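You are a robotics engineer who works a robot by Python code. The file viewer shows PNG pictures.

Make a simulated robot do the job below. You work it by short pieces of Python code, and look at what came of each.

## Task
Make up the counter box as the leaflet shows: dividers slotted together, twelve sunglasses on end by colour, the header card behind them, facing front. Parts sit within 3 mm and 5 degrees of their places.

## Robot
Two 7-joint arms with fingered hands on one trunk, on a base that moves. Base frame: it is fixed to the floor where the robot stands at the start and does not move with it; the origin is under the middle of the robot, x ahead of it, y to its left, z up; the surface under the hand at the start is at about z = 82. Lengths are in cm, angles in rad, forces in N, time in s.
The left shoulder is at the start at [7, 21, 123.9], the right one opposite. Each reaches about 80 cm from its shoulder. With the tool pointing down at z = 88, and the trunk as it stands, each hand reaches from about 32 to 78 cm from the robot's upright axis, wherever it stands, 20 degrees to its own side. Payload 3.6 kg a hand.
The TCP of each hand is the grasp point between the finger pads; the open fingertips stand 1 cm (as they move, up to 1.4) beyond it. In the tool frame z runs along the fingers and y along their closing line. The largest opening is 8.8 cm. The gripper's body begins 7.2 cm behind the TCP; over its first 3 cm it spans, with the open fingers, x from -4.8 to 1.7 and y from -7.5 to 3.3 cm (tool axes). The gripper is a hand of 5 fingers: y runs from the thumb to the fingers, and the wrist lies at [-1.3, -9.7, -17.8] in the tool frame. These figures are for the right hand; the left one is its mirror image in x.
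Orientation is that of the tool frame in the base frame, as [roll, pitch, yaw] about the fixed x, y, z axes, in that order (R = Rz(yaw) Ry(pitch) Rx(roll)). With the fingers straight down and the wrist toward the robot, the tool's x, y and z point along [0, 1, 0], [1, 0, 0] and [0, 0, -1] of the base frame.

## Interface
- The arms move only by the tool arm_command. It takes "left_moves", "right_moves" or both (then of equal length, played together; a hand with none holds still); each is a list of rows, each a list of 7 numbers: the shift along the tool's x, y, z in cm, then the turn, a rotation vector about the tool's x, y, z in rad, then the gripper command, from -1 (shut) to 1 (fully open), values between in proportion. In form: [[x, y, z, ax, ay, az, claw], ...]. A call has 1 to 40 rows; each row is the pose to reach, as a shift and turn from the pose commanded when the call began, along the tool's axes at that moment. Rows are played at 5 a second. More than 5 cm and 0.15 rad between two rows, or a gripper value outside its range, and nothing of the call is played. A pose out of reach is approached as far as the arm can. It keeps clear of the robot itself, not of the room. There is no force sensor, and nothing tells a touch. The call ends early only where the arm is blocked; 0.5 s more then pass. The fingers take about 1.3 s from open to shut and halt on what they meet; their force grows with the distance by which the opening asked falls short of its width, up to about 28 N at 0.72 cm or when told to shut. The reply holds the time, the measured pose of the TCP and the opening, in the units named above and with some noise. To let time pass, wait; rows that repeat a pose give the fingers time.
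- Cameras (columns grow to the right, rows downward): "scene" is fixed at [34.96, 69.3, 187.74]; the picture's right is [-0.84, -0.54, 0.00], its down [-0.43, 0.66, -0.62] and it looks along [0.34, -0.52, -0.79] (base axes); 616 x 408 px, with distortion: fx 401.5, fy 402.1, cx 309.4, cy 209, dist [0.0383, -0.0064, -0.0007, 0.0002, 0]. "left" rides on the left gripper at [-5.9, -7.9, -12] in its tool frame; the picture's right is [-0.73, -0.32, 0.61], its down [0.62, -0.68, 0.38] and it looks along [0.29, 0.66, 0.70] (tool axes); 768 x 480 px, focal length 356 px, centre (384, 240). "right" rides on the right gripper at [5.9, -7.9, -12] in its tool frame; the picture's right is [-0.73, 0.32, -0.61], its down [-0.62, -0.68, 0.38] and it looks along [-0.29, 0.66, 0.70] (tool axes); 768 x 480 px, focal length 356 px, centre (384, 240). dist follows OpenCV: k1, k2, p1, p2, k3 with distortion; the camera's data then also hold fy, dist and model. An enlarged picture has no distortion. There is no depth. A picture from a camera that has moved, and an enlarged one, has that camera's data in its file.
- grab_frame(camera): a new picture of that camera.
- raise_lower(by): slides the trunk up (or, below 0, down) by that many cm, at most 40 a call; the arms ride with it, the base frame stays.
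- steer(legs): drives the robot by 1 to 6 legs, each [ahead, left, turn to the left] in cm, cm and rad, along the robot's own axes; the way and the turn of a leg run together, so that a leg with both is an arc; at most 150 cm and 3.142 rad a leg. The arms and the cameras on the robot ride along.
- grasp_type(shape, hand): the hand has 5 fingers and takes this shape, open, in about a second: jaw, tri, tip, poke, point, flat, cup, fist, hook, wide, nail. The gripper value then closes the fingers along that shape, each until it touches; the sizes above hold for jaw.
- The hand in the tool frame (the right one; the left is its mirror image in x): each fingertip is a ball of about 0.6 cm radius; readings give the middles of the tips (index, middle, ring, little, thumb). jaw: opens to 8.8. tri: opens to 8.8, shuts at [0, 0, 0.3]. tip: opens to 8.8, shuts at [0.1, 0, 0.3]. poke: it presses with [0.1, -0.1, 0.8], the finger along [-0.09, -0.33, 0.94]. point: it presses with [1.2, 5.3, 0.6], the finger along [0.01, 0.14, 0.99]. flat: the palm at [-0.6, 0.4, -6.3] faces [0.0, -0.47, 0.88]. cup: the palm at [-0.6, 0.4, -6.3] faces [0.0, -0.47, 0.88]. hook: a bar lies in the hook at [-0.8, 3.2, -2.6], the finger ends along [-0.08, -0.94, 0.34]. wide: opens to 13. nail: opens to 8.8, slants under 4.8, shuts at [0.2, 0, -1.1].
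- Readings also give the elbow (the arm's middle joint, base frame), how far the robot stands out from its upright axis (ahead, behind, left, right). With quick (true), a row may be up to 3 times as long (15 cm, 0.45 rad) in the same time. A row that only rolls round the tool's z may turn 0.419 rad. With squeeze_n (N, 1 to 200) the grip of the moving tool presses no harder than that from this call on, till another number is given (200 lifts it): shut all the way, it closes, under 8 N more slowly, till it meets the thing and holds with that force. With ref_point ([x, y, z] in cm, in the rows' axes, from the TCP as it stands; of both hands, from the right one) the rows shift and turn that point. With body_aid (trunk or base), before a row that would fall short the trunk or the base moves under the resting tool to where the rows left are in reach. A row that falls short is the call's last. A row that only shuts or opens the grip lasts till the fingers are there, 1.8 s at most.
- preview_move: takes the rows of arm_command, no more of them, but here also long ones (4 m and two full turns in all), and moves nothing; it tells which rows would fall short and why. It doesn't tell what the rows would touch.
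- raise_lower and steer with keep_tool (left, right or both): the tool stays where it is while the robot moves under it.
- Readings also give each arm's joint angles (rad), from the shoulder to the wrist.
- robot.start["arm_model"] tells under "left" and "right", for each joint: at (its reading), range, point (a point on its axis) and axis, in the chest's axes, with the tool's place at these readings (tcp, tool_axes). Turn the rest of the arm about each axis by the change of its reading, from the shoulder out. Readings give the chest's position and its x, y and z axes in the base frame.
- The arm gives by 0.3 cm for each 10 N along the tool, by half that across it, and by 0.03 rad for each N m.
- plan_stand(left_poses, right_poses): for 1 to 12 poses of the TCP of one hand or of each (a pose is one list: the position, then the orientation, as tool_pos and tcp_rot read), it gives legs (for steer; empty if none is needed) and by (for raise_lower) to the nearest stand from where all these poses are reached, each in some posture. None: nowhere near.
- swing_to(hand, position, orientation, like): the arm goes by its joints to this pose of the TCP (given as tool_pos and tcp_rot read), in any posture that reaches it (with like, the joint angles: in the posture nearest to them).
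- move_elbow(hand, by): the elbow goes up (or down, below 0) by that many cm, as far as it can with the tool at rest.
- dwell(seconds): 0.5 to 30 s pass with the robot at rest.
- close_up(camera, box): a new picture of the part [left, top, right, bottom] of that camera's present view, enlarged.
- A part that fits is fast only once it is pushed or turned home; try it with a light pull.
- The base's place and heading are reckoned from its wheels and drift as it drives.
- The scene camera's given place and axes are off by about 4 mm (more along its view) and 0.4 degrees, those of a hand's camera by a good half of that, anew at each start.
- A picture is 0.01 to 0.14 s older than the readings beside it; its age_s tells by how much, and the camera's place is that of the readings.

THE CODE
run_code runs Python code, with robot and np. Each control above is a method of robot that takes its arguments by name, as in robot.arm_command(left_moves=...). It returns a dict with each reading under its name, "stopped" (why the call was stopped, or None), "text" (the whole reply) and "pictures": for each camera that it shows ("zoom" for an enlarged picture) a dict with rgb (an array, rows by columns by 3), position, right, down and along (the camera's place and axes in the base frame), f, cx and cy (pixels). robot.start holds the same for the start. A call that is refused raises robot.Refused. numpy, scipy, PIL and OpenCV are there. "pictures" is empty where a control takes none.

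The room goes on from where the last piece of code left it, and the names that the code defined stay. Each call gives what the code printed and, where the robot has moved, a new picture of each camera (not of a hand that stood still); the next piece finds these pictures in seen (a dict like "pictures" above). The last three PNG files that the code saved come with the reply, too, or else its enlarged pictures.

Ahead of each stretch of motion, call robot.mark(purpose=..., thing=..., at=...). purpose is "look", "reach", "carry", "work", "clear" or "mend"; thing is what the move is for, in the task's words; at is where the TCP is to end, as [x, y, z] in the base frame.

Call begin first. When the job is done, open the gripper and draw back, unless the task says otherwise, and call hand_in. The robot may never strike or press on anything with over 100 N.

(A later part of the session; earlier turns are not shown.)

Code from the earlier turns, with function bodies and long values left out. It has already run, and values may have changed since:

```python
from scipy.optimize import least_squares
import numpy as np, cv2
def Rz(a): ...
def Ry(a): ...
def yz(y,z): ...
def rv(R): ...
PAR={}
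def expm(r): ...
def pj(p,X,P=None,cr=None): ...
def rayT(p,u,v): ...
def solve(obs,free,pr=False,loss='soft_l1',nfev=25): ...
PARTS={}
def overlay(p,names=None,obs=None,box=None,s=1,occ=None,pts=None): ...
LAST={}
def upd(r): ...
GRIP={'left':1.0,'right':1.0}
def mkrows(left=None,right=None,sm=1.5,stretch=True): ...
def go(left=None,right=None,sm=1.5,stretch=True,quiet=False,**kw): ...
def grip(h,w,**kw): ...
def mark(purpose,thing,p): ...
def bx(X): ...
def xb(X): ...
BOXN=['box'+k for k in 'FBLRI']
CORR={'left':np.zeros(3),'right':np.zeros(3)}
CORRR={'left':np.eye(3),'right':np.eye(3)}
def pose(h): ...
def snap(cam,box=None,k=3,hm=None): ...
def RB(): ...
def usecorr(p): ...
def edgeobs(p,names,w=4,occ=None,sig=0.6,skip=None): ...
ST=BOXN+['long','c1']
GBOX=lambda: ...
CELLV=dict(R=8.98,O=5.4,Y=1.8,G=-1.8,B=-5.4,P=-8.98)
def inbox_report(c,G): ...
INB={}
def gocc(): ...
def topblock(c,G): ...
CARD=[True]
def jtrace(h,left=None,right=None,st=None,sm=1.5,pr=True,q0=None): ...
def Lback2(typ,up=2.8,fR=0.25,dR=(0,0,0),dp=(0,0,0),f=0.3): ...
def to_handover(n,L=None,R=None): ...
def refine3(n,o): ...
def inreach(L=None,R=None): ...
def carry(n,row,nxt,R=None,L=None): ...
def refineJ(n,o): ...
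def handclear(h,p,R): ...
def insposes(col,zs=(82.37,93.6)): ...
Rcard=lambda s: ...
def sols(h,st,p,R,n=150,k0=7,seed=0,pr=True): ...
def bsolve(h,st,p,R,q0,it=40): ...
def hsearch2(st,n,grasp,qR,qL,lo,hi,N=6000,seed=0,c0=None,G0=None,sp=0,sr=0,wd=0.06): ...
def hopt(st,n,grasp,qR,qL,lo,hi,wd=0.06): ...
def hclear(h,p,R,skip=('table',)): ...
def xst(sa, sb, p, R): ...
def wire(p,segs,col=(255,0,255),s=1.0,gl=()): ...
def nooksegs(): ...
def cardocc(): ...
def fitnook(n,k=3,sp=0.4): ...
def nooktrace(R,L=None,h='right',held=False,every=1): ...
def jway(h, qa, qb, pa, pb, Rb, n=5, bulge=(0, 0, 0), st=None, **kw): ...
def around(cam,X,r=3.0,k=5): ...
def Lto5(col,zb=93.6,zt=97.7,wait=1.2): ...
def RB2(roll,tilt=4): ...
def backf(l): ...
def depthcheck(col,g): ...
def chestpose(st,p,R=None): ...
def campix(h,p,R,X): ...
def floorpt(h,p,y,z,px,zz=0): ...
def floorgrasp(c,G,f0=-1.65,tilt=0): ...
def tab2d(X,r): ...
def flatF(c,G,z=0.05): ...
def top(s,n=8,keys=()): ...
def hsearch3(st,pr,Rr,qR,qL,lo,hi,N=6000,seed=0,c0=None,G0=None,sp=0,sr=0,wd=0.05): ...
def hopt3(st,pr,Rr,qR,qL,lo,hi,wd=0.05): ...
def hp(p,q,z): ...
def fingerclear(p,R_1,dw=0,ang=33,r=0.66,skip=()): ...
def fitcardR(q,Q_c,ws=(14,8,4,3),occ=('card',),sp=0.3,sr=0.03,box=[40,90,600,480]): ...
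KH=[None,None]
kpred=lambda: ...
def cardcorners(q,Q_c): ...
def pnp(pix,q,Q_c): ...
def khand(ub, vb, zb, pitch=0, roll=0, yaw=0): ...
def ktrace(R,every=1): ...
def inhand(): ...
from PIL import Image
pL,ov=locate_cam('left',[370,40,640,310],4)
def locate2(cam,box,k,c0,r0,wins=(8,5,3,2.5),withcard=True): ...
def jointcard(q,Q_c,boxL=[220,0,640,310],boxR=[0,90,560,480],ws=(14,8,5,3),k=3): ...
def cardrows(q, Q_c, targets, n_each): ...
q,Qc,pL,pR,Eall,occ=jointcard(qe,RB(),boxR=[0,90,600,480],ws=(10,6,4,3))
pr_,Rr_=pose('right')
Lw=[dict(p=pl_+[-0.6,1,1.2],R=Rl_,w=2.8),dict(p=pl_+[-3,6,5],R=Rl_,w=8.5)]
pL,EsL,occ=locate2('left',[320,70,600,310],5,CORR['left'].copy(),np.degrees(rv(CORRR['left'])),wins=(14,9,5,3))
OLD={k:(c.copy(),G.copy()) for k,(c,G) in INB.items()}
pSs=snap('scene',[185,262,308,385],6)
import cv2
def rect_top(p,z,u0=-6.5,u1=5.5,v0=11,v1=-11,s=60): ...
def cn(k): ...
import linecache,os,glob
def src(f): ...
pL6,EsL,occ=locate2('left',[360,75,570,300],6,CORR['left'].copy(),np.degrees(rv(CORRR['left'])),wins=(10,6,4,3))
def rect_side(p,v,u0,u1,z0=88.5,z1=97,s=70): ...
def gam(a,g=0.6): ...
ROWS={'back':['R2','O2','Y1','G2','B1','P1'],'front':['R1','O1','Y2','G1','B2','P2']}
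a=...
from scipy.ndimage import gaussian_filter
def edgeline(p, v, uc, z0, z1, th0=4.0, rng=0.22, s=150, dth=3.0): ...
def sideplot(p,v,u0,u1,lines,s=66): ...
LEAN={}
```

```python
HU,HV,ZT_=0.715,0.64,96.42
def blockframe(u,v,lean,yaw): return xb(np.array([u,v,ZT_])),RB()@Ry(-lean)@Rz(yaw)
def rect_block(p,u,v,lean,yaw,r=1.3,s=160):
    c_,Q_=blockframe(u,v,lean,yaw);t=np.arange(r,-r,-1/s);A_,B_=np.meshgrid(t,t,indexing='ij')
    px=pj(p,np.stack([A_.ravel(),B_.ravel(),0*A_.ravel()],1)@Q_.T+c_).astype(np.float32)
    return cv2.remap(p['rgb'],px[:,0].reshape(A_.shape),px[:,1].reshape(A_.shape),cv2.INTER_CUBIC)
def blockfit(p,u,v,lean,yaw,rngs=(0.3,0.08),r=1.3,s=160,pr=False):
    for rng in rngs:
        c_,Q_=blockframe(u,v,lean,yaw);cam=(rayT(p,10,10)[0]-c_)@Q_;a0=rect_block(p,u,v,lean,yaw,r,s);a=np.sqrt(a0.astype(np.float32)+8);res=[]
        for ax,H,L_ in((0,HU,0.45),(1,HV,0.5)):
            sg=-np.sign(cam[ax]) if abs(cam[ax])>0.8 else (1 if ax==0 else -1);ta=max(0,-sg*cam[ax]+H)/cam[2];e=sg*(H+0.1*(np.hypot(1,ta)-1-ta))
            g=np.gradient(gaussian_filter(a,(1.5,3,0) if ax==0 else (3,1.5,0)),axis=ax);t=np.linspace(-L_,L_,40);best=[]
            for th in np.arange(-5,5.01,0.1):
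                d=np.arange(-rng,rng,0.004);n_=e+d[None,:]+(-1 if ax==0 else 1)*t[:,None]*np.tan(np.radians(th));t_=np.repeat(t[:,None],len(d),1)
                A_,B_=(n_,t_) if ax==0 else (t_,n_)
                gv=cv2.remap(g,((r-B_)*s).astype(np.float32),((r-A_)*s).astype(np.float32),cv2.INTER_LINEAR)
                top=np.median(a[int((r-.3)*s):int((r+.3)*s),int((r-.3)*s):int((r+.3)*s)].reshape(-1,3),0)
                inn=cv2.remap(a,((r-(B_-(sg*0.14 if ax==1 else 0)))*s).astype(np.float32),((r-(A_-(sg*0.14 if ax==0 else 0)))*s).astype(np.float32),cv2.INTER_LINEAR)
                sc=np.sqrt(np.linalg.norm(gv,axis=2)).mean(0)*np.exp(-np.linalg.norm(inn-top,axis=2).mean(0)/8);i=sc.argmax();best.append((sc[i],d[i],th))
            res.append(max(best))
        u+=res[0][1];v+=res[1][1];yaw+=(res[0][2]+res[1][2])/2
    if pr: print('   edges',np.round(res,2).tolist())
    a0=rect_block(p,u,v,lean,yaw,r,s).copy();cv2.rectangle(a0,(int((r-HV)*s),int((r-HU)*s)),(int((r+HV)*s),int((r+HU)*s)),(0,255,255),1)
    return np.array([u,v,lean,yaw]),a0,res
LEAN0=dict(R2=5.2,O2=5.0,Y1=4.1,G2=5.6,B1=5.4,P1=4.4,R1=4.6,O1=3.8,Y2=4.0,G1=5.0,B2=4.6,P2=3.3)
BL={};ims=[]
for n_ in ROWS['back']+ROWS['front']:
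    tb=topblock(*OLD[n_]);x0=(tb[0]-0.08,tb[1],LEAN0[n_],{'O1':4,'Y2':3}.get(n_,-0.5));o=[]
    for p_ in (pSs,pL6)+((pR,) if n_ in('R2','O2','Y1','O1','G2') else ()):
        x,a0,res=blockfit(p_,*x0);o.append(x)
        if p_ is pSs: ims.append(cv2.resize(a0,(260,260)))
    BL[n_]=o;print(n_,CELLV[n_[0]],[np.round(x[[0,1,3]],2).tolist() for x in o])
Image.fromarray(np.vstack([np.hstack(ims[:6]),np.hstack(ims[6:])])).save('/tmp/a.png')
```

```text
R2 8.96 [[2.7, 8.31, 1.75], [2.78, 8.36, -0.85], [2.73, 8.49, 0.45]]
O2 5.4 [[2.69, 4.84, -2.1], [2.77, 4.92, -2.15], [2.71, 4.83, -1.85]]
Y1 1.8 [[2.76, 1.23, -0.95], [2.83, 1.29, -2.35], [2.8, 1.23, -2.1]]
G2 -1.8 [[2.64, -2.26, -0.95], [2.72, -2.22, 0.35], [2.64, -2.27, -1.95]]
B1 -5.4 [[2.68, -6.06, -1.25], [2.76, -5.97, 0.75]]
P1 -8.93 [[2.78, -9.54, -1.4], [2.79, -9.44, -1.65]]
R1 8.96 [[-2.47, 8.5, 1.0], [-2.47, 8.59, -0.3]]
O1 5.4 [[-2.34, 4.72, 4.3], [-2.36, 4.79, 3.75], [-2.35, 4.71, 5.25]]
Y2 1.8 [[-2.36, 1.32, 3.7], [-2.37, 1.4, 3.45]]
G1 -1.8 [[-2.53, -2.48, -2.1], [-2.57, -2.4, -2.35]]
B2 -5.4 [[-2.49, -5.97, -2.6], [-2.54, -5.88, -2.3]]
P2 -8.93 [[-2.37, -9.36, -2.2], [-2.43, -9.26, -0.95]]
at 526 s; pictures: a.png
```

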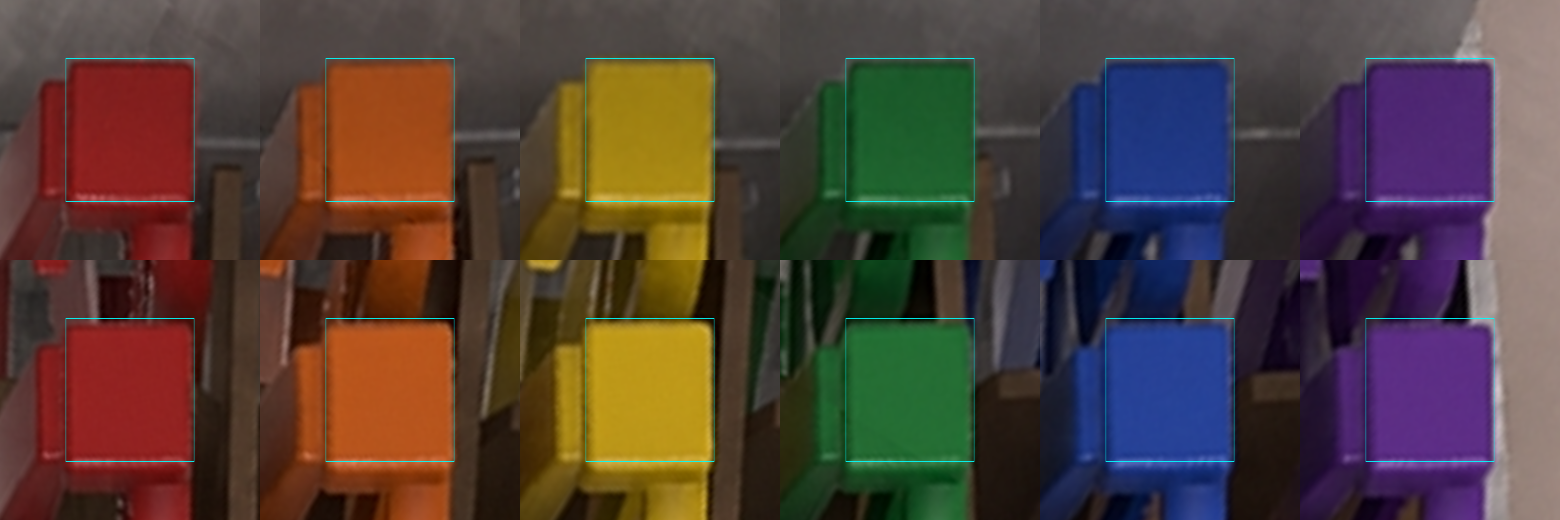

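```python
def glasspose(x):
    # model pose from top block (u,v,lean,yaw)
    G=RB()@Ry(-x[2])@Rz(x[3])@RB().T@GBOX();return xb(np.array([x[0],x[1],96.41]))-G@[-0.62,-7.02,3.27],G
YAW0=dict(R2=0,O2=-2,Y1=-2,G2=-1.5,B1=-1,P1=-1.4,R1=0.7,O1=4.5,Y2=3.5,G1=-2.2,B2=-2.4,P2=-1.6)
TB={n_:np.array([BL[n_][0][0]+0.02,BL[n_][0][1]+0.02,LEAN0[n_],YAW0[n_]]) for n_ in BL};TB['R2'][1]=8.31
for n_ in TB: INB[n_]=glasspose(TB[n_]);print(n_,end=' ');inbox_report(*INB[n_])
Rw=[dict(p=pr_+[0,-3,5.5],R=Rr_,w=2.6,v=4),dict(p=pr_+[0,0,3.2],R=Rr_,w=2.6,v=2),dict(p=pr_,R=Rr_,w=2.6,v=1.3)]
inreach(None,Rw);print(np.round(mkrows(None,Rw,1.5,True)['right'],2))
mark('mend','header card (taken out to straighten leaning sunglasses)',pr_)
go(None,Rw)
q,Qc,pL,pR2,Eall,occ=jointcard(xb(np.array([5.36,-0.02,102.3])),RB(),boxL=[300,60,600,310],boxR=[0,90,600,480],ws=(10,6,4,3))
print(((np.array(LAST['right_fingertips'])@pose('right')[1].T+pose('right')[0]-q)@Qc).round(2))
```

```text
R2 centre [ 2.12  8.85 89.31] low part u 0.29..4.77 v 7.69..10.02 zmin 82.37 rot [ 0.  -5.2  0. ]
O2 centre [ 2.12  5.45 89.31] low part u 0.23..4.72 v 4.21..6.69 zmin 82.36 rot [ 0.1 -5.  -2. ]
Y1 centre [ 2.07  1.84 89.32] low part u 0.15..4.60 v 0.60..3.07 zmin 82.36 rot [ 0.1 -4.1 -2. ]
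G2 centre [ 2.13 -1.66 89.3 ] low part u 0.29..4.80 v -2.88..-0.44 zmin 82.37 rot [ 0.1 -5.6 -1.5]
B1 centre [ 2.14 -5.48 89.31] low part u 0.29..4.79 v -6.68..-4.28 zmin 82.37 rot [ 0.  -5.4 -1. ]
P1 centre [ 2.12 -8.95 89.32] low part u 0.23..4.68 v -10.16..-7.73 zmin 82.36 rot [ 0.1 -4.4 -1.4]
R1 centre [-3.13  9.05 89.31] low part u -4.98..-0.52 v 7.86..10.20 zmin 82.36 rot [-0.  -4.6  0.7]
O1 centre [-3.13  5.18 89.32] low part u -4.97..-0.52 v 3.86..6.42 zmin 82.35 rot [-0.1 -3.8  4.5]
Y2 centre [-3.11  1.81 89.32] low part u -4.96..-0.50 v 0.53..3.02 zmin 82.35 rot [-0.1 -4.   3.5]
G1 centre [-3.11 -1.87 89.31] low part u -4.99..-0.50 v -3.11..-0.62 zmin 82.36 rot [ 0.1 -5.  -2.2]
B2 centre [-3.11 -5.36 89.32] low part u -5.02..-0.54 v -6.61..-4.11 zmin 82.36 rot [ 0.1 -4.6 -2.4]
P2 centre [-3.16 -8.76 89.33] low part u -5.10..-0.70 v -9.99..-7.54 zmin 82.35 rot [ 0.  -3.3 -1.6]
[[ 1.36  0.04  0.23  0.    0.    0.    0.86]
 [ 4.79  0.16  0.83  0.    0.    0.    0.69]
 [ 8.62  0.28  1.49  0.    0.    0.    0.5 ]
 [12.46  0.41  2.15  0.    0.    0.    0.31]
 [16.29  0.53  2.81  0.    0.    0.    0.12]
 [20.12  0.66  3.47  0.    0.    0.   -0.07]
 [23.95  0.78  4.13  0.    0.    0.   -0.26]
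 [27.01  0.89  4.97  0.    0.    0.   -0.39]
 [28.79  0.95  6.12  0.    0.    0.   -0.41]
 [29.74  0.98  7.35  0.    0.    0.   -0.41]
 [29.87  0.97  8.61  0.    0.    0.   -0.41]
 [29.85  0.96  9.74  0.    0.    0.   -0.41]
 [29.84  0.95 10.19  0.    0.    0.   -0.41]]
t 529.3
left [ 52.45  92.98 111.4 ] y [0.003, -1.0, 0.007] z [-0.005, -0.007, -1.0] w 8.16 q [1.695, 0.672, -1.911, 1.124, -0.702, 1.347, 1.557]
right [ 53.8   68.07 101.16] y [0.999, 0.044, 0.003] z [0.002, 0.018, -1.0] w 2.44 q [1.733, 0.293, -2.19, 1.901, 0.857, -1.237, 2.142]
edges [('l', 1, -1, 1), ('l', 1, 1, 1), ('l', 2, -1, -1), ('l', 2, 1, 1), ('r', 1, -1, 1), ('r', 1, 1, 1), ('r', 2, -1, -1), ('r', 2, -1, 1)] rms 0.55 [ 0.11 -0.06  0.01 -0.   -0.   -0.  ] [-0.03  0.    0.01  0.   -0.   -0.  ]
card mid-plane corners TL TR BL BR (box): [[5.39, 10.53, 102.3], [5.37, -10.55, 102.37], [5.36, 10.47, 82.4], [5.34, -10.61, 82.47]]
[[ 2.15  1.11 -1.56]
 [ 2.44 -0.28 -1.45]
 [-0.19 -1.84  3.4 ]
 [-0.17 -2.73  3.98]
 [-1.48  0.35 -1.45]]
at 529 s; pictures: scene, right, 1915_zoom.png, 1916_zoom.png, 1917_zoom.png
```

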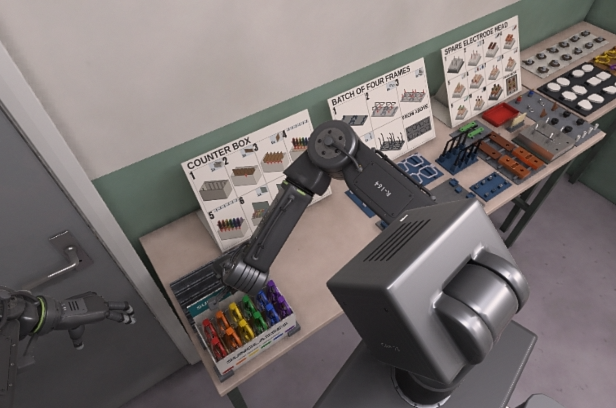

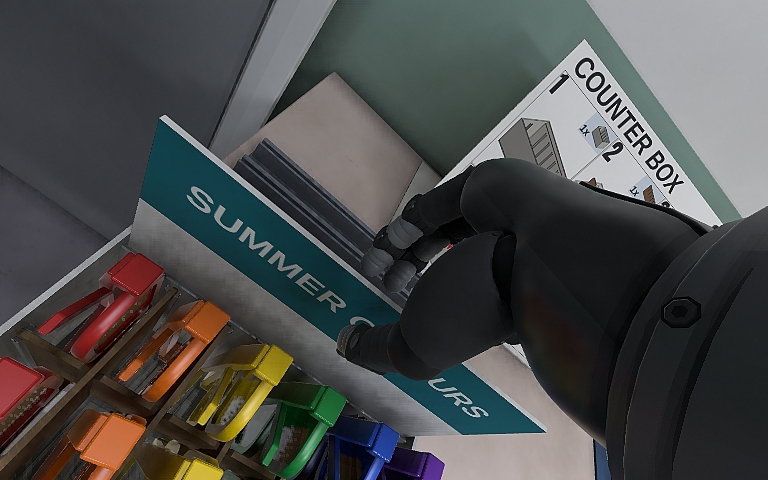

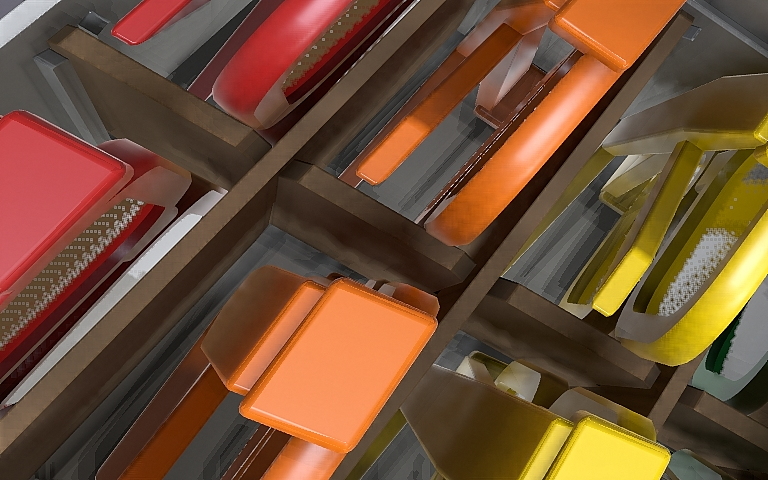

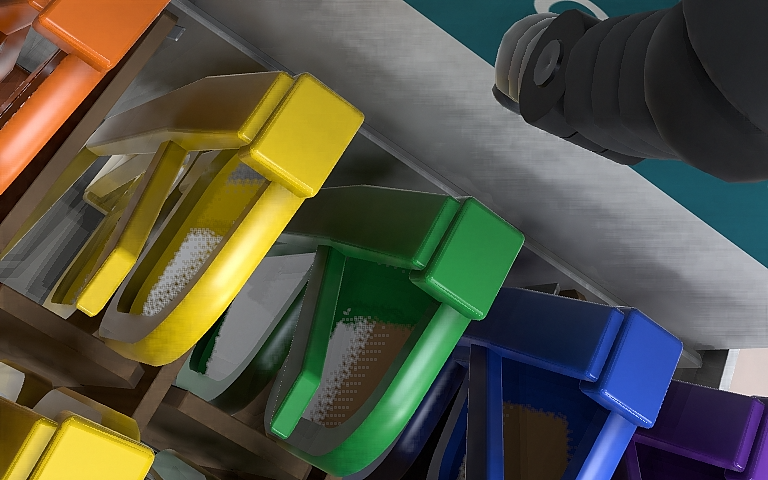

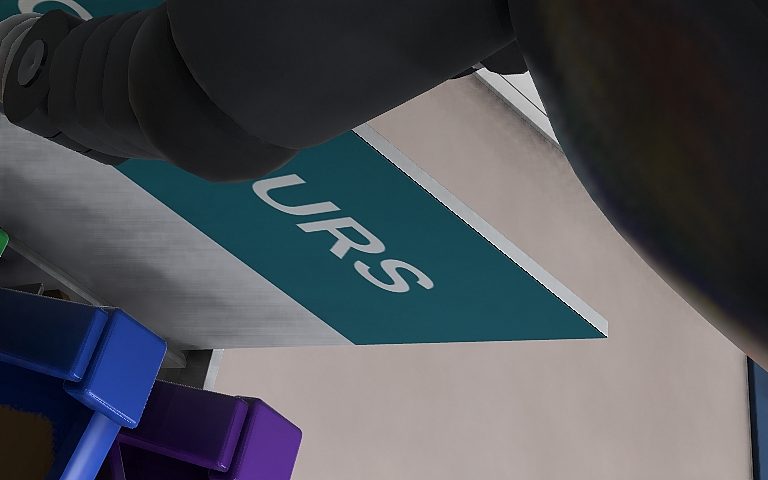

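```python
r=robot.arm_command(right_moves=[[-0.22,-0.33,0,0,0,0,-0.65],[-0.22,-0.33,0,0,0,0,-1]],squeeze_n=14);upd(r);GRIP['right']=-1;print(r['stopped'],LAST['right_width'])
grip('right',0,squeeze_n=14,quiet=True) if LAST['right_width']>0.35 else None
q,Qc,pL,pR2,Eall,occ=jointcard(q,Qc,boxL=[300,60,600,310],boxR=[0,90,600,480],ws=(10,6,4,3))
print(((np.array(LAST['right_fingertips'])@pose('right')[1].T+pose('right')[0]-q)@Qc).round(2),LAST['right_width'])
p_,R_=pose('right');KH[:]=[R_.T@(q-p_),R_.T@Qc];print(inhand())
Image.fromarray(snap('right',[280,220,480,380],4)['rgb']).save('/tmp/a.png')
```

```text
None 0.01
edges [('l', 1, -1, 1), ('l', 1, 1, 1), ('l', 2, -1, -1), ('l', 2, 1, 1), ('r', 1, -1, 1), ('r', 1, 1, 1), ('r', 2, -1, -1), ('r', 2, -1, 1)] rms 0.52 [ 0.11 -0.07  0.02 -0.   -0.   -0.  ] [-0.09 -0.01  0.03  0.   -0.   -0.  ]
card mid-plane corners TL TR BL BR (box): [[5.41, 10.54, 102.31], [5.45, -10.54, 102.44], [5.36, 10.42, 82.41], [5.4, -10.66, 82.54]]
[[ 0.7   0.88 -1.65]
 [ 0.62 -0.69 -1.48]
 [-0.29 -2.17  3.57]
 [-0.41 -2.98  3.98]
 [-0.32  0.16 -1.51]] 0.01
(array([ 0.5, -1.4,  1.6]), array([-0.05, -0.23, -1.29]))
at 531 s; pictures: scene, right, a.png
```

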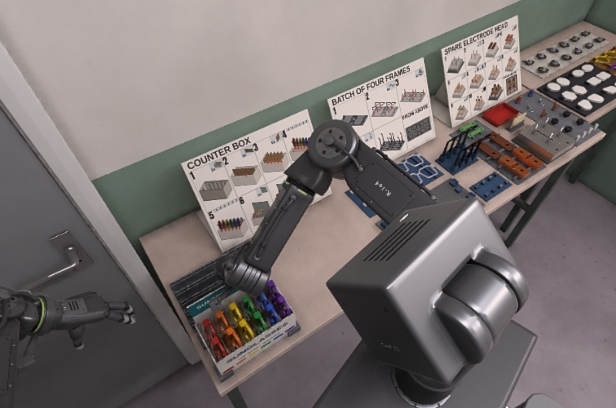

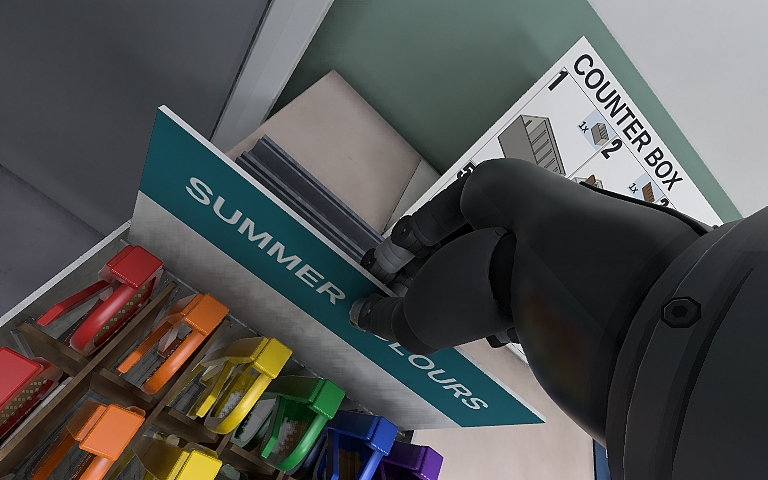

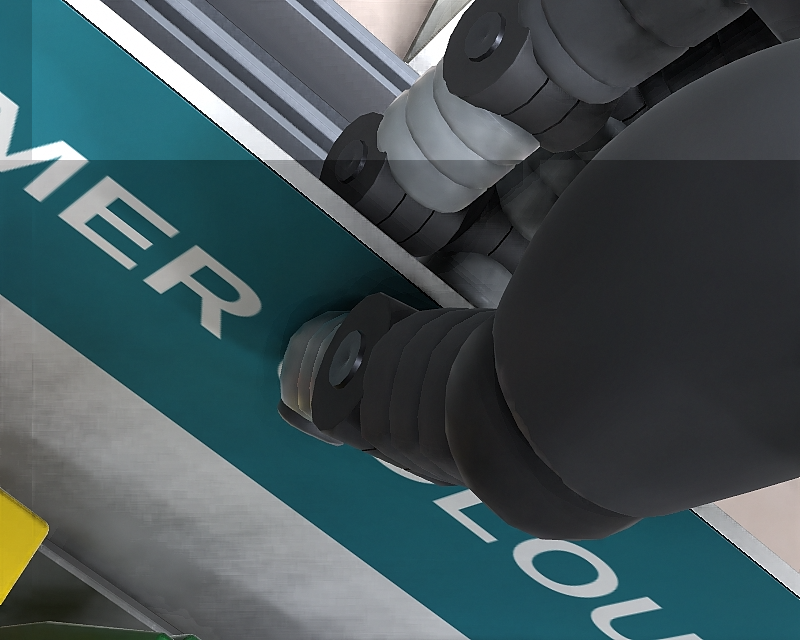

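```python
p0=pose('right')[0].copy()
mark('mend','header card (taken out to straighten leaning sunglasses)',p0+[0,0,11.4])
rows=cardrows(q,Qc,[(5.35,-0.02,83.4),(5.33,0,92.6),(5.33,0,93.9)],[2,7,2]);print(np.round(rows,3)[[1,-1]])
r=robot.arm_command(right_moves=rows);upd(r);print(r['stopped'],(pose('right')[0]-p0).round(2))
q,Qc=kpred()
im=fitcardR(q,Qc);print(inhand(),bx(cardcorners(*kpred())).round(2))
Image.fromarray(im).save('/tmp/a.png')
```

```text
[[  0.01  -0.07  -0.93  -0.     0.01   0.    -1.  ]
 [  0.21  -0.02 -11.42  -0.     0.01   0.    -1.  ]]
None [-0.22 -0.01 11.45]
1 rms 0.02 [53.059, 67.656, 113.795, 0.002, 0.022, 0.012] tips [[0.67, 0.98, -1.67], [1.0, -0.67, -1.53], [-0.17, 0.16, -1.49]]
(array([ 1.8, -1.3,  1.8]), array([-0.05, -0.35, -1.26])) [[  4.96  10.53 113.82]
 [  4.95 -10.56 113.78]
 [  4.52  10.56  93.92]
 [  4.51 -10.52  93.88]]
at 534 s; pictures: scene, right, a.png
```

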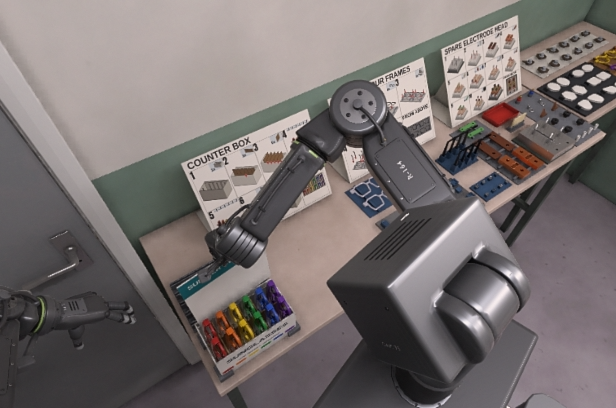

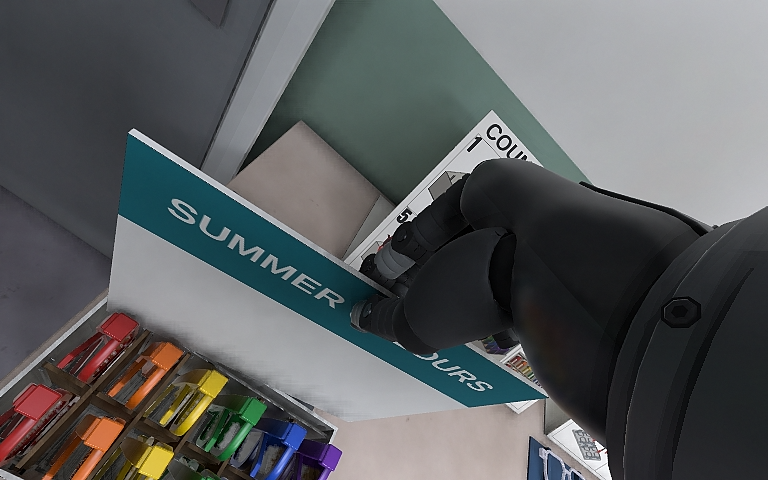

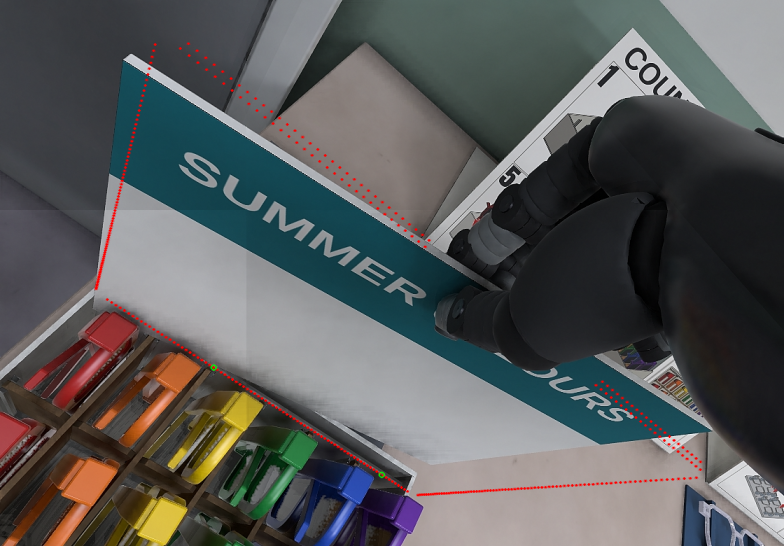

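```python
p_=snap('right',[0,0,768,480],1)
pix=np.array([[129,131],[107,306],[349,421]]);q,Qc=xb(np.array([5.3,0,113.8])),RB()
r_=least_squares(lambda x:np.r_[(pj(p_,cardcorners(q+x[:3],expm(x[3:])@Qc))[[0,2,3]]-pix).ravel(),x[:3]*8],np.zeros(6));print(r_.fun.round(1),np.degrees(r_.x[3:]).round(1))
q,Qc=q+r_.x[:3],expm(r_.x[3:])@Qc
q,Qc,pL,pR2,Eall,occ=jointcard(q,Qc,boxL=[200,0,600,310],boxR=[0,90,600,480],ws=(14,8,5,3))
p_,R_=pose('right');KH[:]=[R_.T@(q-p_),R_.T@Qc];print(inhand(),((np.array(LAST['right_fingertips'])@R_.T+p_-q)@Qc).round(2)[[0,1,4]])
Image.fromarray(overlay(pL,BOXN+['card'],[o for o in Eall if o[1] is pL],s=0.9,occ=occ)).save('/tmp/a.png')
Image.fromarray(overlay(pR2,BOXN+['card'],[o for o in Eall if o[1] is pR2],s=0.6,occ=occ)).save('/tmp/b.png')
```

```text
[-0.  -0.2  0.5  0.6 -0.8 -0.3 -0.3 -0.3  0.3] [-0.8 -0.5  6.7]
edges [('l', 1, -1, -1), ('l', 1, -1, 1), ('l', 1, 1, 1), ('l', 2, -1, -1), ('l', 2, 1, 1), ('r', 1, -1, -1), ('r', 1, -1, 1), ('r', 1, 1, 1), ('r', 2, -1, -1), ('r', 2, -1, 1)] rms 0.51 [ 0.12 -0.07  0.01 -0.   -0.   -0.  ] [-0.14 -0.12 -0.01  0.   -0.   -0.  ]
card mid-plane corners TL TR BL BR (box): [[3.8, 10.42, 113.6], [6.45, -10.49, 113.97], [3.81, 10.07, 93.7], [6.46, -10.85, 94.07]]
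(array([ 0.7, -2.4, -5.4]), array([-0.07, -0.31, -1.25])) [[ 0.72  0.95 -1.66]
 [ 0.84 -0.73 -1.55]
 [-0.21  0.24 -1.47]]
at 534 s; pictures: a.png, b.png
```

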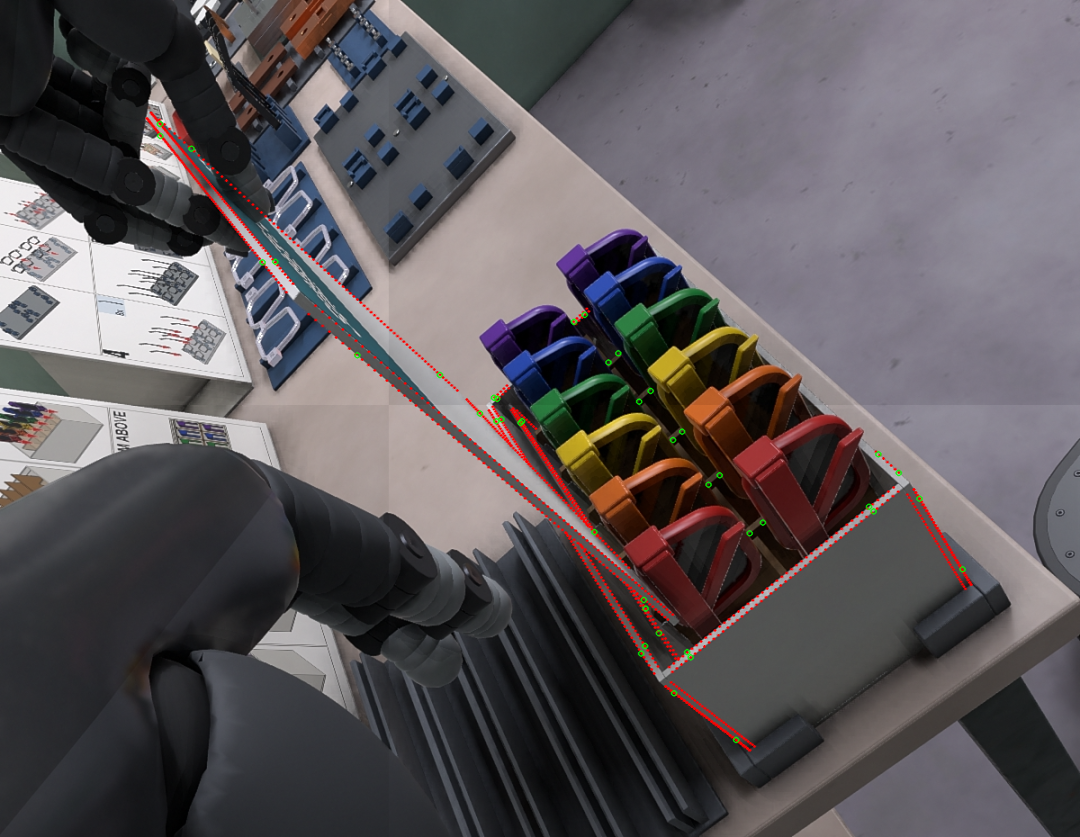

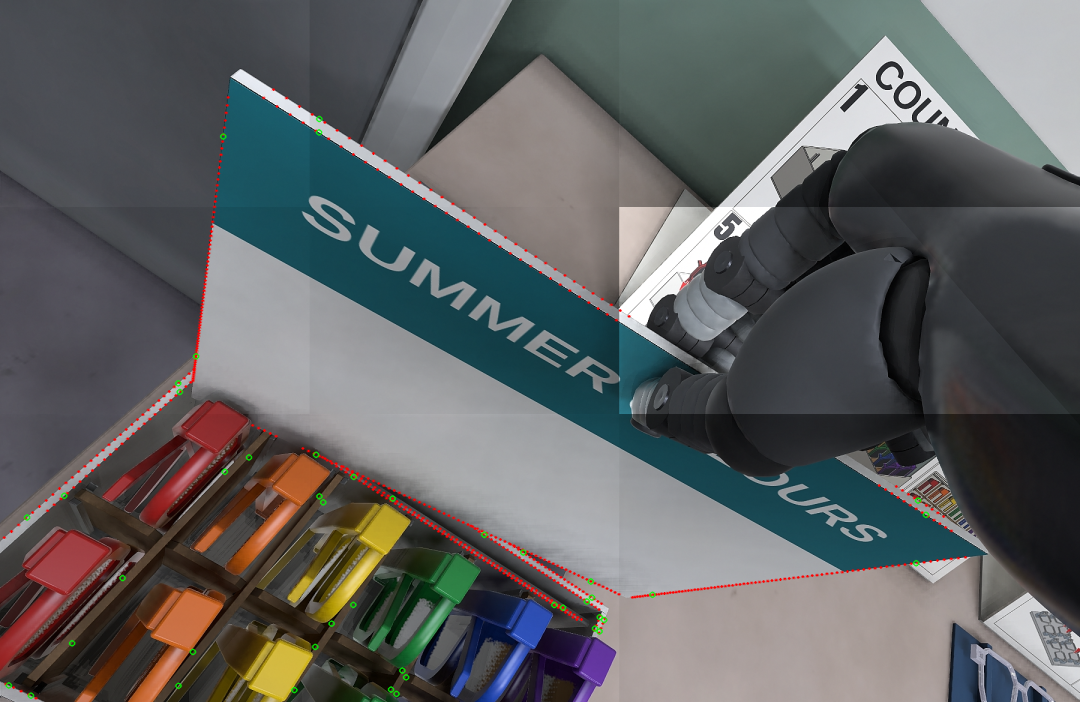

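```python
p0,R0=pose('right')
Rw=[dict(p=p0+[3.0,0,0.3],R=R0,v=1.2),dict(p=np.array([57.0,38,113.0]),R=R0,v=3.2)]
inreach(None,Rw);jtrace('right',None,Rw)
mark('mend','header card (held aside while the sunglasses are straightened)',Rw[-1]['p'])
go(None,Rw)
mark('mend','sunglasses',pose('left')[0])
r=robot.grasp_type(shape='poke',hand='left');upd(r);print(r['text'][:1500])
print(LAST['left_fingertips'],LAST['left_width'],GRIP)
```

```text
[ 2.05  0.32 -2.16  1.99  1.16 -1.2   2.03] 0.001 0.21
[ 2.05  0.32 -2.17  1.96  1.17 -1.18  2.  ] 0.0 0.24
[ 2.04  0.34 -2.17  1.93  1.17 -1.17  1.96] 0.0 0.24
[ 2.04  0.4  -2.17  1.96  1.14 -1.17  1.94] 0.0 0.24
[ 2.04  0.5  -2.17  2.03  1.1  -1.18  1.91] 0.0 0.23
[ 2.04  0.61 -2.17  2.1   1.05 -1.2   1.88] 0.0 0.22
[ 2.03  0.74 -2.16  2.16  1.01 -1.22  1.82] 0.002 0.19
[ 1.99  0.87 -2.11  2.21  0.97 -1.25  1.73] 0.003 0.16
[ 1.93  1.01 -2.04  2.25  0.94 -1.27  1.63] 0.003 0.14
[ 1.86  1.14 -1.96  2.27  0.92 -1.29  1.52] 0.003 0.13
[ 1.78  1.27 -1.86  2.29  0.91 -1.28  1.41] 0.002 0.13
[ 1.69  1.38 -1.76  2.3   0.92 -1.26  1.3 ] 0.001 0.16
[ 1.59  1.47 -1.65  2.29  0.94 -1.22  1.2 ] 0.001 0.19
[ 1.5   1.5  -1.55  2.29  0.95 -1.2   1.16] 0.0 0.21
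t 538.1
left [ 52.47  92.76 111.45] y [0.004, -1.0, 0.008] z [-0.006, -0.008, -1.0] w 8.16 q [1.695, 0.668, -1.911, 1.119, -0.702, 1.351, 1.555]
right [ 56.7   37.95 113.16] y [0.999, 0.043, 0.01] z [0.009, 0.025, -1.0] w 0.01 q [2.131, 1.511, -2.189, 2.307, 0.962, -1.183, 1.185]
clock: 539.7
left_tool_pos: [83.01, 65.71, 111.34]
left_tcp_rot: [3.135, 0.011, -0.363]
left_width: 0.0
left_shape: poke
left_fingertips: [[-0.09, 0.44, 0.41], [0.68, -0.3, -3.84], [2.06, -0.47, -4.27], [3.3, -0.68, -4.77], [-1.09, 0.21, -3.07]]
left_joint angles: [1.693, 0.668, -1.911, 1.119, -0.702, 1.351, 1.555]
left_elbow: [60.85, 85.23, 134.2]
right_tool_pos: [67.37, 12.8, 113.13]
right_tcp_rot: [3.13, -0.024, 1.247]
right_width: 0.01
right_shape: tri
right_fingertips: [[0.69, 0.41, 0.38], [-0.75, 0.44, 0.27], [-2.19, -0.42, -5.51], [-3.08, -0.5, -5.87], [0.05, -0.63, 0.1]]
right_joint angles: [2.131, 1.51, -2.189, 2.306, 0.962, -1.182, 1.185]
right_elbow: [33.03, -2.27, 132.87]
trunk travel left (down, up): [-85.7, 8.3]
robot x, y, heading: [25.82, 49.68, -0.068]
stands out: [65.3, 26.7, 44.9, 58.3]
chest position: [25.82, 49.7, 132.07]
chest axes: [[0.9974, -0.0715, -0.0027], [0.0715, 0.9974, 0.0005], [0.0027, -0.0007, 1.0]]
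[[-0.09, 0.44, 0.41], [0.68, -0.3, -3.84], [2.06, -0.47, -4.27], [3.3, -0.68, -4.77], [-1.09, 0.21, -3.07]] 0.0 {'left': 0.9318181818181817, 'right': -1.0}
at 540 s; pictures: scene, right, left
```

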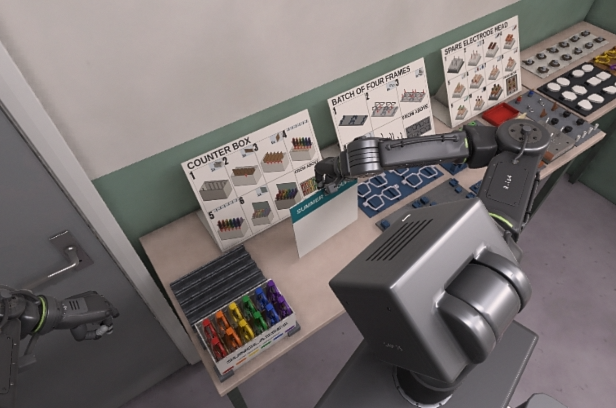

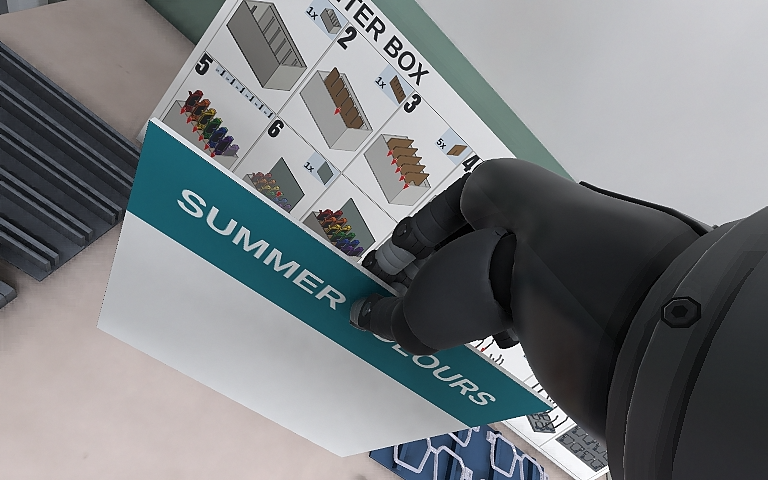

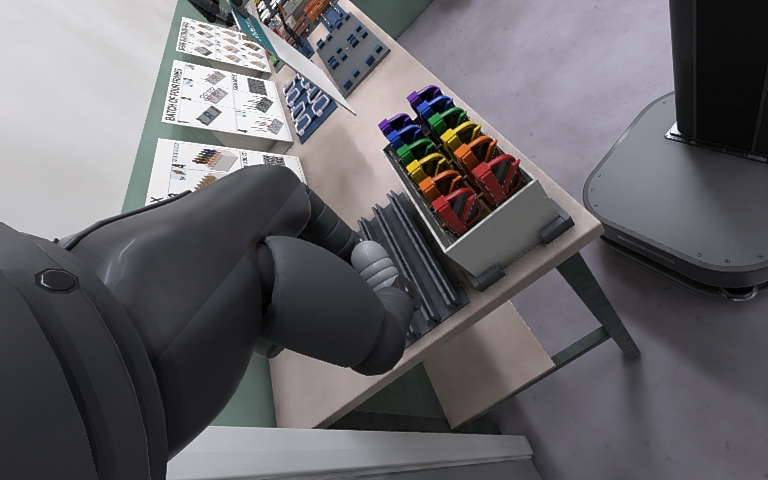

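```python
CARD[0]=False
def camframe(p):
    o_,a_=rayT(p,p['cx'],p['cy']);a_=np.ravel(a_);a_/=np.linalg.norm(a_);r_=np.ravel(rayT(p,p['cx']+100,p['cy'])[1]);r_=r_-a_*(r_@a_);r_/=np.linalg.norm(r_)
    return np.ravel(o_),np.stack([r_,np.cross(a_,r_),a_],1)
fs=[];ts=[];Rs=[]
for i in range(8):
    r=robot.grab_frame(camera='left')
    if i==0: print([k for k in r])
    if 'left_fingertips' in r: upd(r);ts.append(r['left_fingertips'][0])
    p_=snap('left',[380,270,440,320],1);o_,Rc_=camframe(p_);pp,RR=pose('left');fs.append(RR.T@(o_-pp));Rs.append(rv(RR.T@Rc_))
print(np.round(fs,2),np.round(Rs,4),np.round(ts,2))
pSs=snap('scene',[185,262,308,385],6)
for n_ in TB:
    x,a0,res=blockfit(pSs,*TB[n_]);print(n_,x.round(2),(x-BL[n_][0]).round(2))
Image.fromarray(snap('left',[360,240,460,340],8)['rgb']).save('/tmp/a.png')
```

```text
['stopped', 'text', 'taken', 'pictures']
[[ -5.92  -8.06 -12.24]
 [ -5.92  -8.06 -12.24]
 [ -5.92  -8.06 -12.24]
 [ -5.92  -8.06 -12.24]
 [ -5.92  -8.06 -12.24]
 [ -5.92  -8.06 -12.24]
 [ -5.92  -8.06 -12.24]
 [ -5.92  -8.06 -12.24]] [[-0.69 -0.8  -2.38]
 [-0.69 -0.8  -2.38]
 [-0.69 -0.8  -2.38]
 [-0.69 -0.8  -2.38]
 [-0.69 -0.8  -2.38]
 [-0.69 -0.8  -2.38]
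 [-0.69 -0.8  -2.38]
 [-0.69 -0.8  -2.38]] []
R2 [2.68 8.27 5.2  0.05] [-0.02 -0.04  0.   -1.7 ]
O2 [ 2.71  4.84  5.   -1.9 ] [ 0.02 -0.    0.    0.2 ]
Y1 [ 2.8   1.22  4.1  -2.05] [ 0.04 -0.01  0.   -1.1 ]
G2 [ 2.91 -2.31  5.6  -1.  ] [ 0.27 -0.05  0.   -0.05]
B1 [ 2.92 -6.07  5.4  -0.65] [ 0.24 -0.01  0.    0.6 ]
P1 [ 2.77 -9.55  4.4  -1.35] [-0.01 -0.    0.    0.05]
R1 [-2.47  8.49  4.6  -0.  ] [ 0. -0.  0. -1.]
O1 [-2.35  4.71  3.8   4.3 ] [-0. -0.  0.  0.]
Y2 [-2.36  1.32  4.    3.55] [-0.    0.    0.   -0.15]
G1 [-2.52 -2.49  5.   -1.45] [ 0.   -0.01  0.    0.65]
B2 [-2.49 -5.99  4.6  -2.45] [ 0.   -0.01  0.    0.15]
P2 [-2.37 -9.37  3.3  -2.05] [-0.   -0.01  0.    0.15]
at 540 s; pictures: a.png
```

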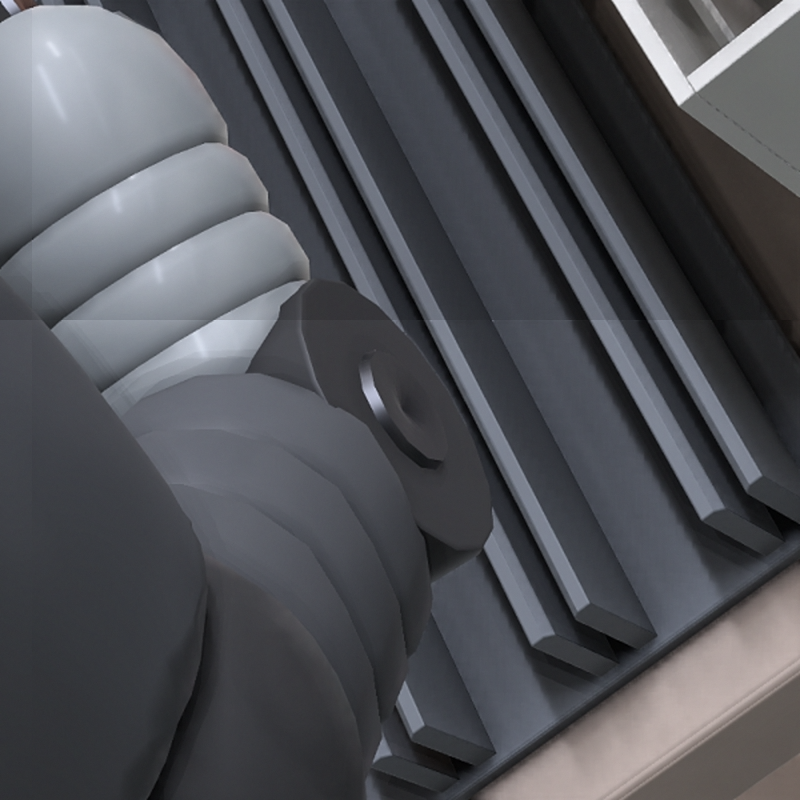

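```python
a=rect_top(pSs,96.42,u0=-7,u1=4.8,v0=11,v1=-11,s=70)
for u in (3.42,-1.72): a[int((4.8-u)*70),::4]=[0,255,255]
Image.fromarray(a).save('/tmp/a.png')
for n_ in ROWS['back']:
    x,a0,res=blockfit(pSs,*TB[n_],rngs=(0.12,0.06));print(n_,x.round(2),(x-BL[n_][0]).round(2))
```

```text
R2 [2.68 8.27 5.2  0.05] [-0.02 -0.04  0.   -1.7 ]
O2 [ 2.71  4.84  5.   -1.9 ] [ 0.02 -0.    0.    0.2 ]
Y1 [ 2.8   1.22  4.1  -2.05] [ 0.04 -0.01  0.   -1.1 ]
G2 [ 2.62 -2.29  5.6  -2.65] [-0.02 -0.03  0.   -1.7 ]
B1 [ 2.66 -6.06  5.4  -0.8 ] [-0.01  0.    0.    0.45]
P1 [ 2.77 -9.55  4.4  -1.35] [-0.01 -0.    0.    0.05]
at 540 s; pictures: a.png
```

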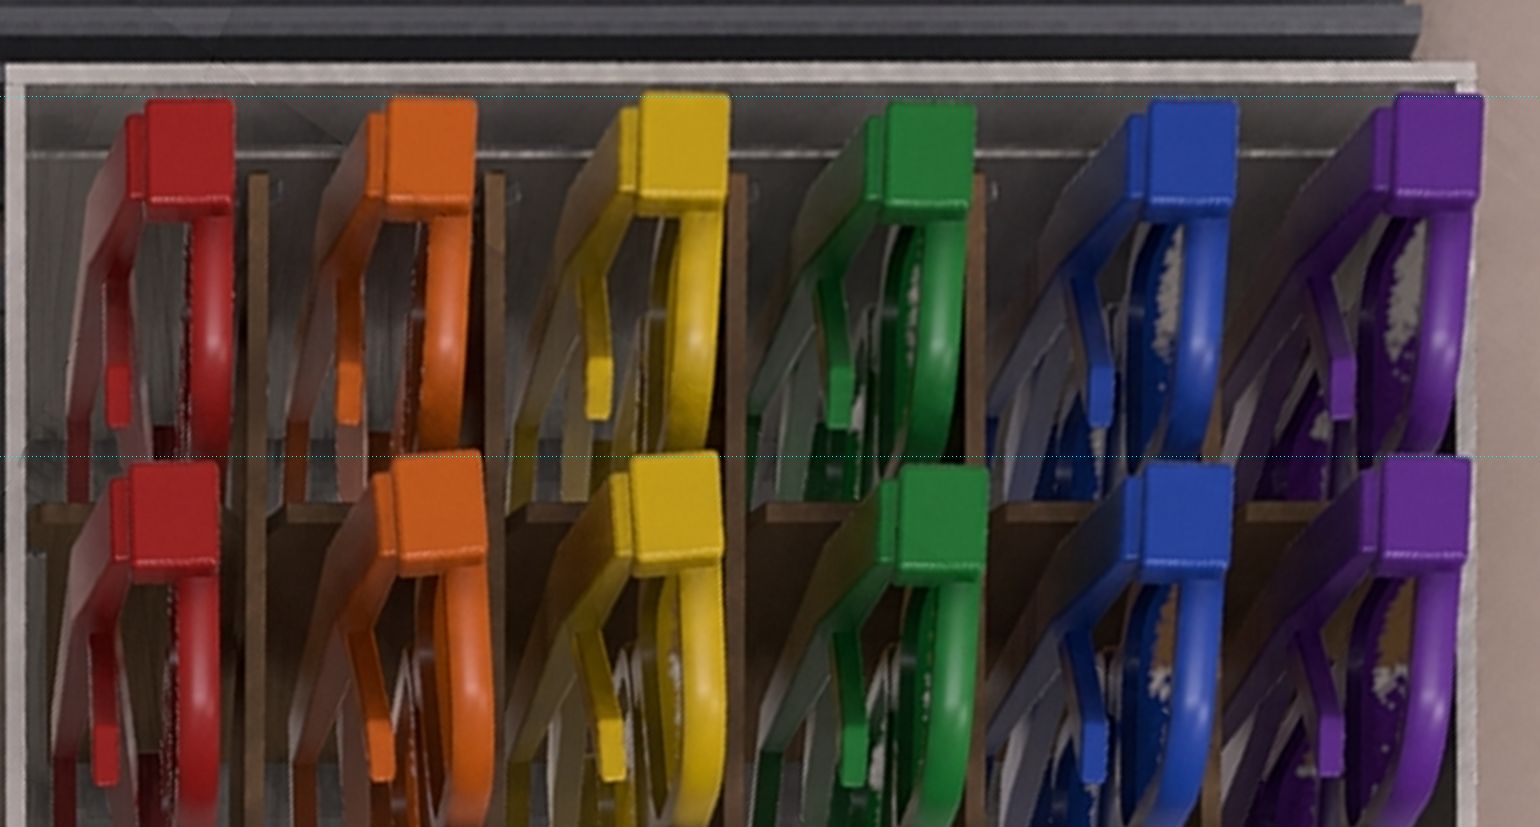

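```python
TIP=np.array([-0.09,0.40,0.38]);TIPS=[LAST['left_fingertips'][0]]
RPK=RB()@yz([0,-1,0],[0,0,-1]);print(RPK.round(3))
def ballpose(u,v,z,**kw): return dict(p=xb(np.array([u,v,z]))-RPK@TIP,R=RPK,**kw)
def ballnow(): p,R=pose('left');return bx(p+R@TIP)
def ballrows(pts,ns):
    p,R=pose('left');b0=p+R@TIP;rows=[];prev=np.zeros(3)
    for x,n_ in zip(pts,ns):
        d=R.T@(xb(np.array(x,float))-b0);fr=np.arange(1,n_+1)/n_ if np.isscalar(n_) else np.array(n_)
        for f in fr: rows.append((prev+(d-prev)*f).tolist()+[0,0,0,GRIP['left']])
        prev=d
    return rows
def ballgo(pts,ns):
    r=robot.arm_command(left_moves=ballrows(pts,ns));upd(r);TIPS.append(LAST['left_fingertips'][0]);print('stopped',r['stopped'],'ball',ballnow().round(2),'tip',TIPS[-1]);return r
def locate3(box=[385,40,768,480],k=2,wins=(12,7,4,2.5),pr=True):
    p=snap('left',box,k);p['hm']='half';occ=list(ST)
    for k_,(R_,c_,h_) in enumerate(gocc()): PARTS['g%d'%k_]=lambda P_,a=(R_,c_,h_):a
    occ+=['g%d'%k_ for k_ in range(len(INB))]
    for w in wins:
        Es=edgeobs(p,BOXN+ST[6:],w,occ=occ,sig=max(.6,w/5),skip=lambda n,ax,s1,s2:((ax==2 or s2<0) and not (n.startswith('box') and ax==2)))
        Es=[o_ if o_[2].info[0].startswith('box') else o_[:4]+(o_[4]*2.5,) for o_ in Es];rr=solve(Es,[p['pid']])
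    d=PAR[p['pid']].copy();ov=overlay(p,ST,Es,s=1.0,occ=occ);usecorr(p)
    if pr: print('edges',[''.join(map(str,o_[2].info[:2])) for o_ in Es],'rms %.2f'%np.sqrt(np.mean(rr**2)),'d',d[:3].round(2),np.degrees(d[3:]).round(2),'ball',ballnow().round(2))
    return p,ov
Lw=[ballpose(0.9,9.5,100.0,v=4),ballpose(0.9,8.0,98.0,v=1.6)]
inreach(Lw,None);jtrace('left',Lw,None)
mark('mend','back red sunglasses (leaning over 5 degrees)',Lw[-1]['p'])
go(Lw,None);TIPS.append(LAST['left_fingertips'][0]);print(ballnow().round(2),TIPS)
pl,ov=locate3();Image.fromarray(ov).save('/tmp/a.png')
```

```text
[[ 1.    0.01  0.  ]
 [ 0.01 -1.    0.  ]
 [ 0.    0.   -1.  ]]
Traceback (most recent call last):
  File "code375", line 24, in <module>
    Lw=[ballpose(0.9,9.5,100.0,v=4),ballpose(0.9,8.0,98.0,v=1.6)]
        ~~~~~~~~^^^^^^^^^^^^^^^^^^^
TypeError: ballpose() got multiple values for argument 'v'
at 540 s; pictures: none, as the robot has not moved
```

```python
def ballpose(ub,vb,zb,**kw): return dict(p=xb(np.array([ub,vb,zb]))-RPK@TIP,R=RPK,**kw)
Lw=[ballpose(0.9,9.5,100.0,v=4),ballpose(0.9,8.0,98.0,v=1.6)]
inreach(Lw,None);jtrace('left',Lw,None)
mark('mend','back red sunglasses (leaning over 5 degrees)',Lw[-1]['p'])
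go(Lw,None);TIPS.append(LAST['left_fingertips'][0]);print(ballnow().round(2),TIPS)
pl,ov=locate3();Image.fromarray(ov).save('/tmp/a.png')
```

```text
[ 1.67  0.67 -1.9   1.15 -0.72  1.31  1.57] 0.0 0.1
[ 1.65  0.68 -1.92  1.26 -0.74  1.21  1.63] 0.0 0.2
[ 1.61  0.67 -1.91  1.35 -0.79  1.11  1.69] 0.0 0.3
[ 1.56  0.65 -1.89  1.43 -0.86  1.02  1.77] 0.001 0.39
[ 1.5   0.62 -1.87  1.48 -0.93  0.95  1.85] 0.001 0.47
[ 1.44  0.59 -1.85  1.5  -1.    0.9   1.9 ] 0.001 0.51
[ 1.4   0.57 -1.82  1.49 -1.04  0.89  1.92] 0.001 0.52
[ 1.38  0.56 -1.8   1.48 -1.07  0.89  1.93] 0.0 0.52
t 542.0
left [48.93 76.07 98.34] y [0.014, -1.0, -0.0] z [0.006, 0.0, -1.0] w 0.0 q [1.534, 0.515, -2.035, 1.492, -0.85, 0.773, 1.826]
right [ 56.73  37.92 113.15] y [0.999, 0.042, 0.011] z [0.01, 0.026, -1.0] w 0.01 q [2.129, 1.51, -2.189, 2.306, 0.96, -1.182, 1.187]
[ 0.97  8.05 97.96] [[-0.09, 0.44, 0.41], [-0.34, -0.2, 0.19]]
edges ['boxF1', 'boxF1', 'boxF2', 'boxB1', 'boxB1', 'boxB2', 'boxL0', 'boxL0', 'c41'] rms 0.42 d [ 0.01 -0.15 -0.05] [-0.06 -0.03 -0.1 ] ball [ 0.97  8.1  97.94]
at 542 s; pictures: scene, left, a.png
```

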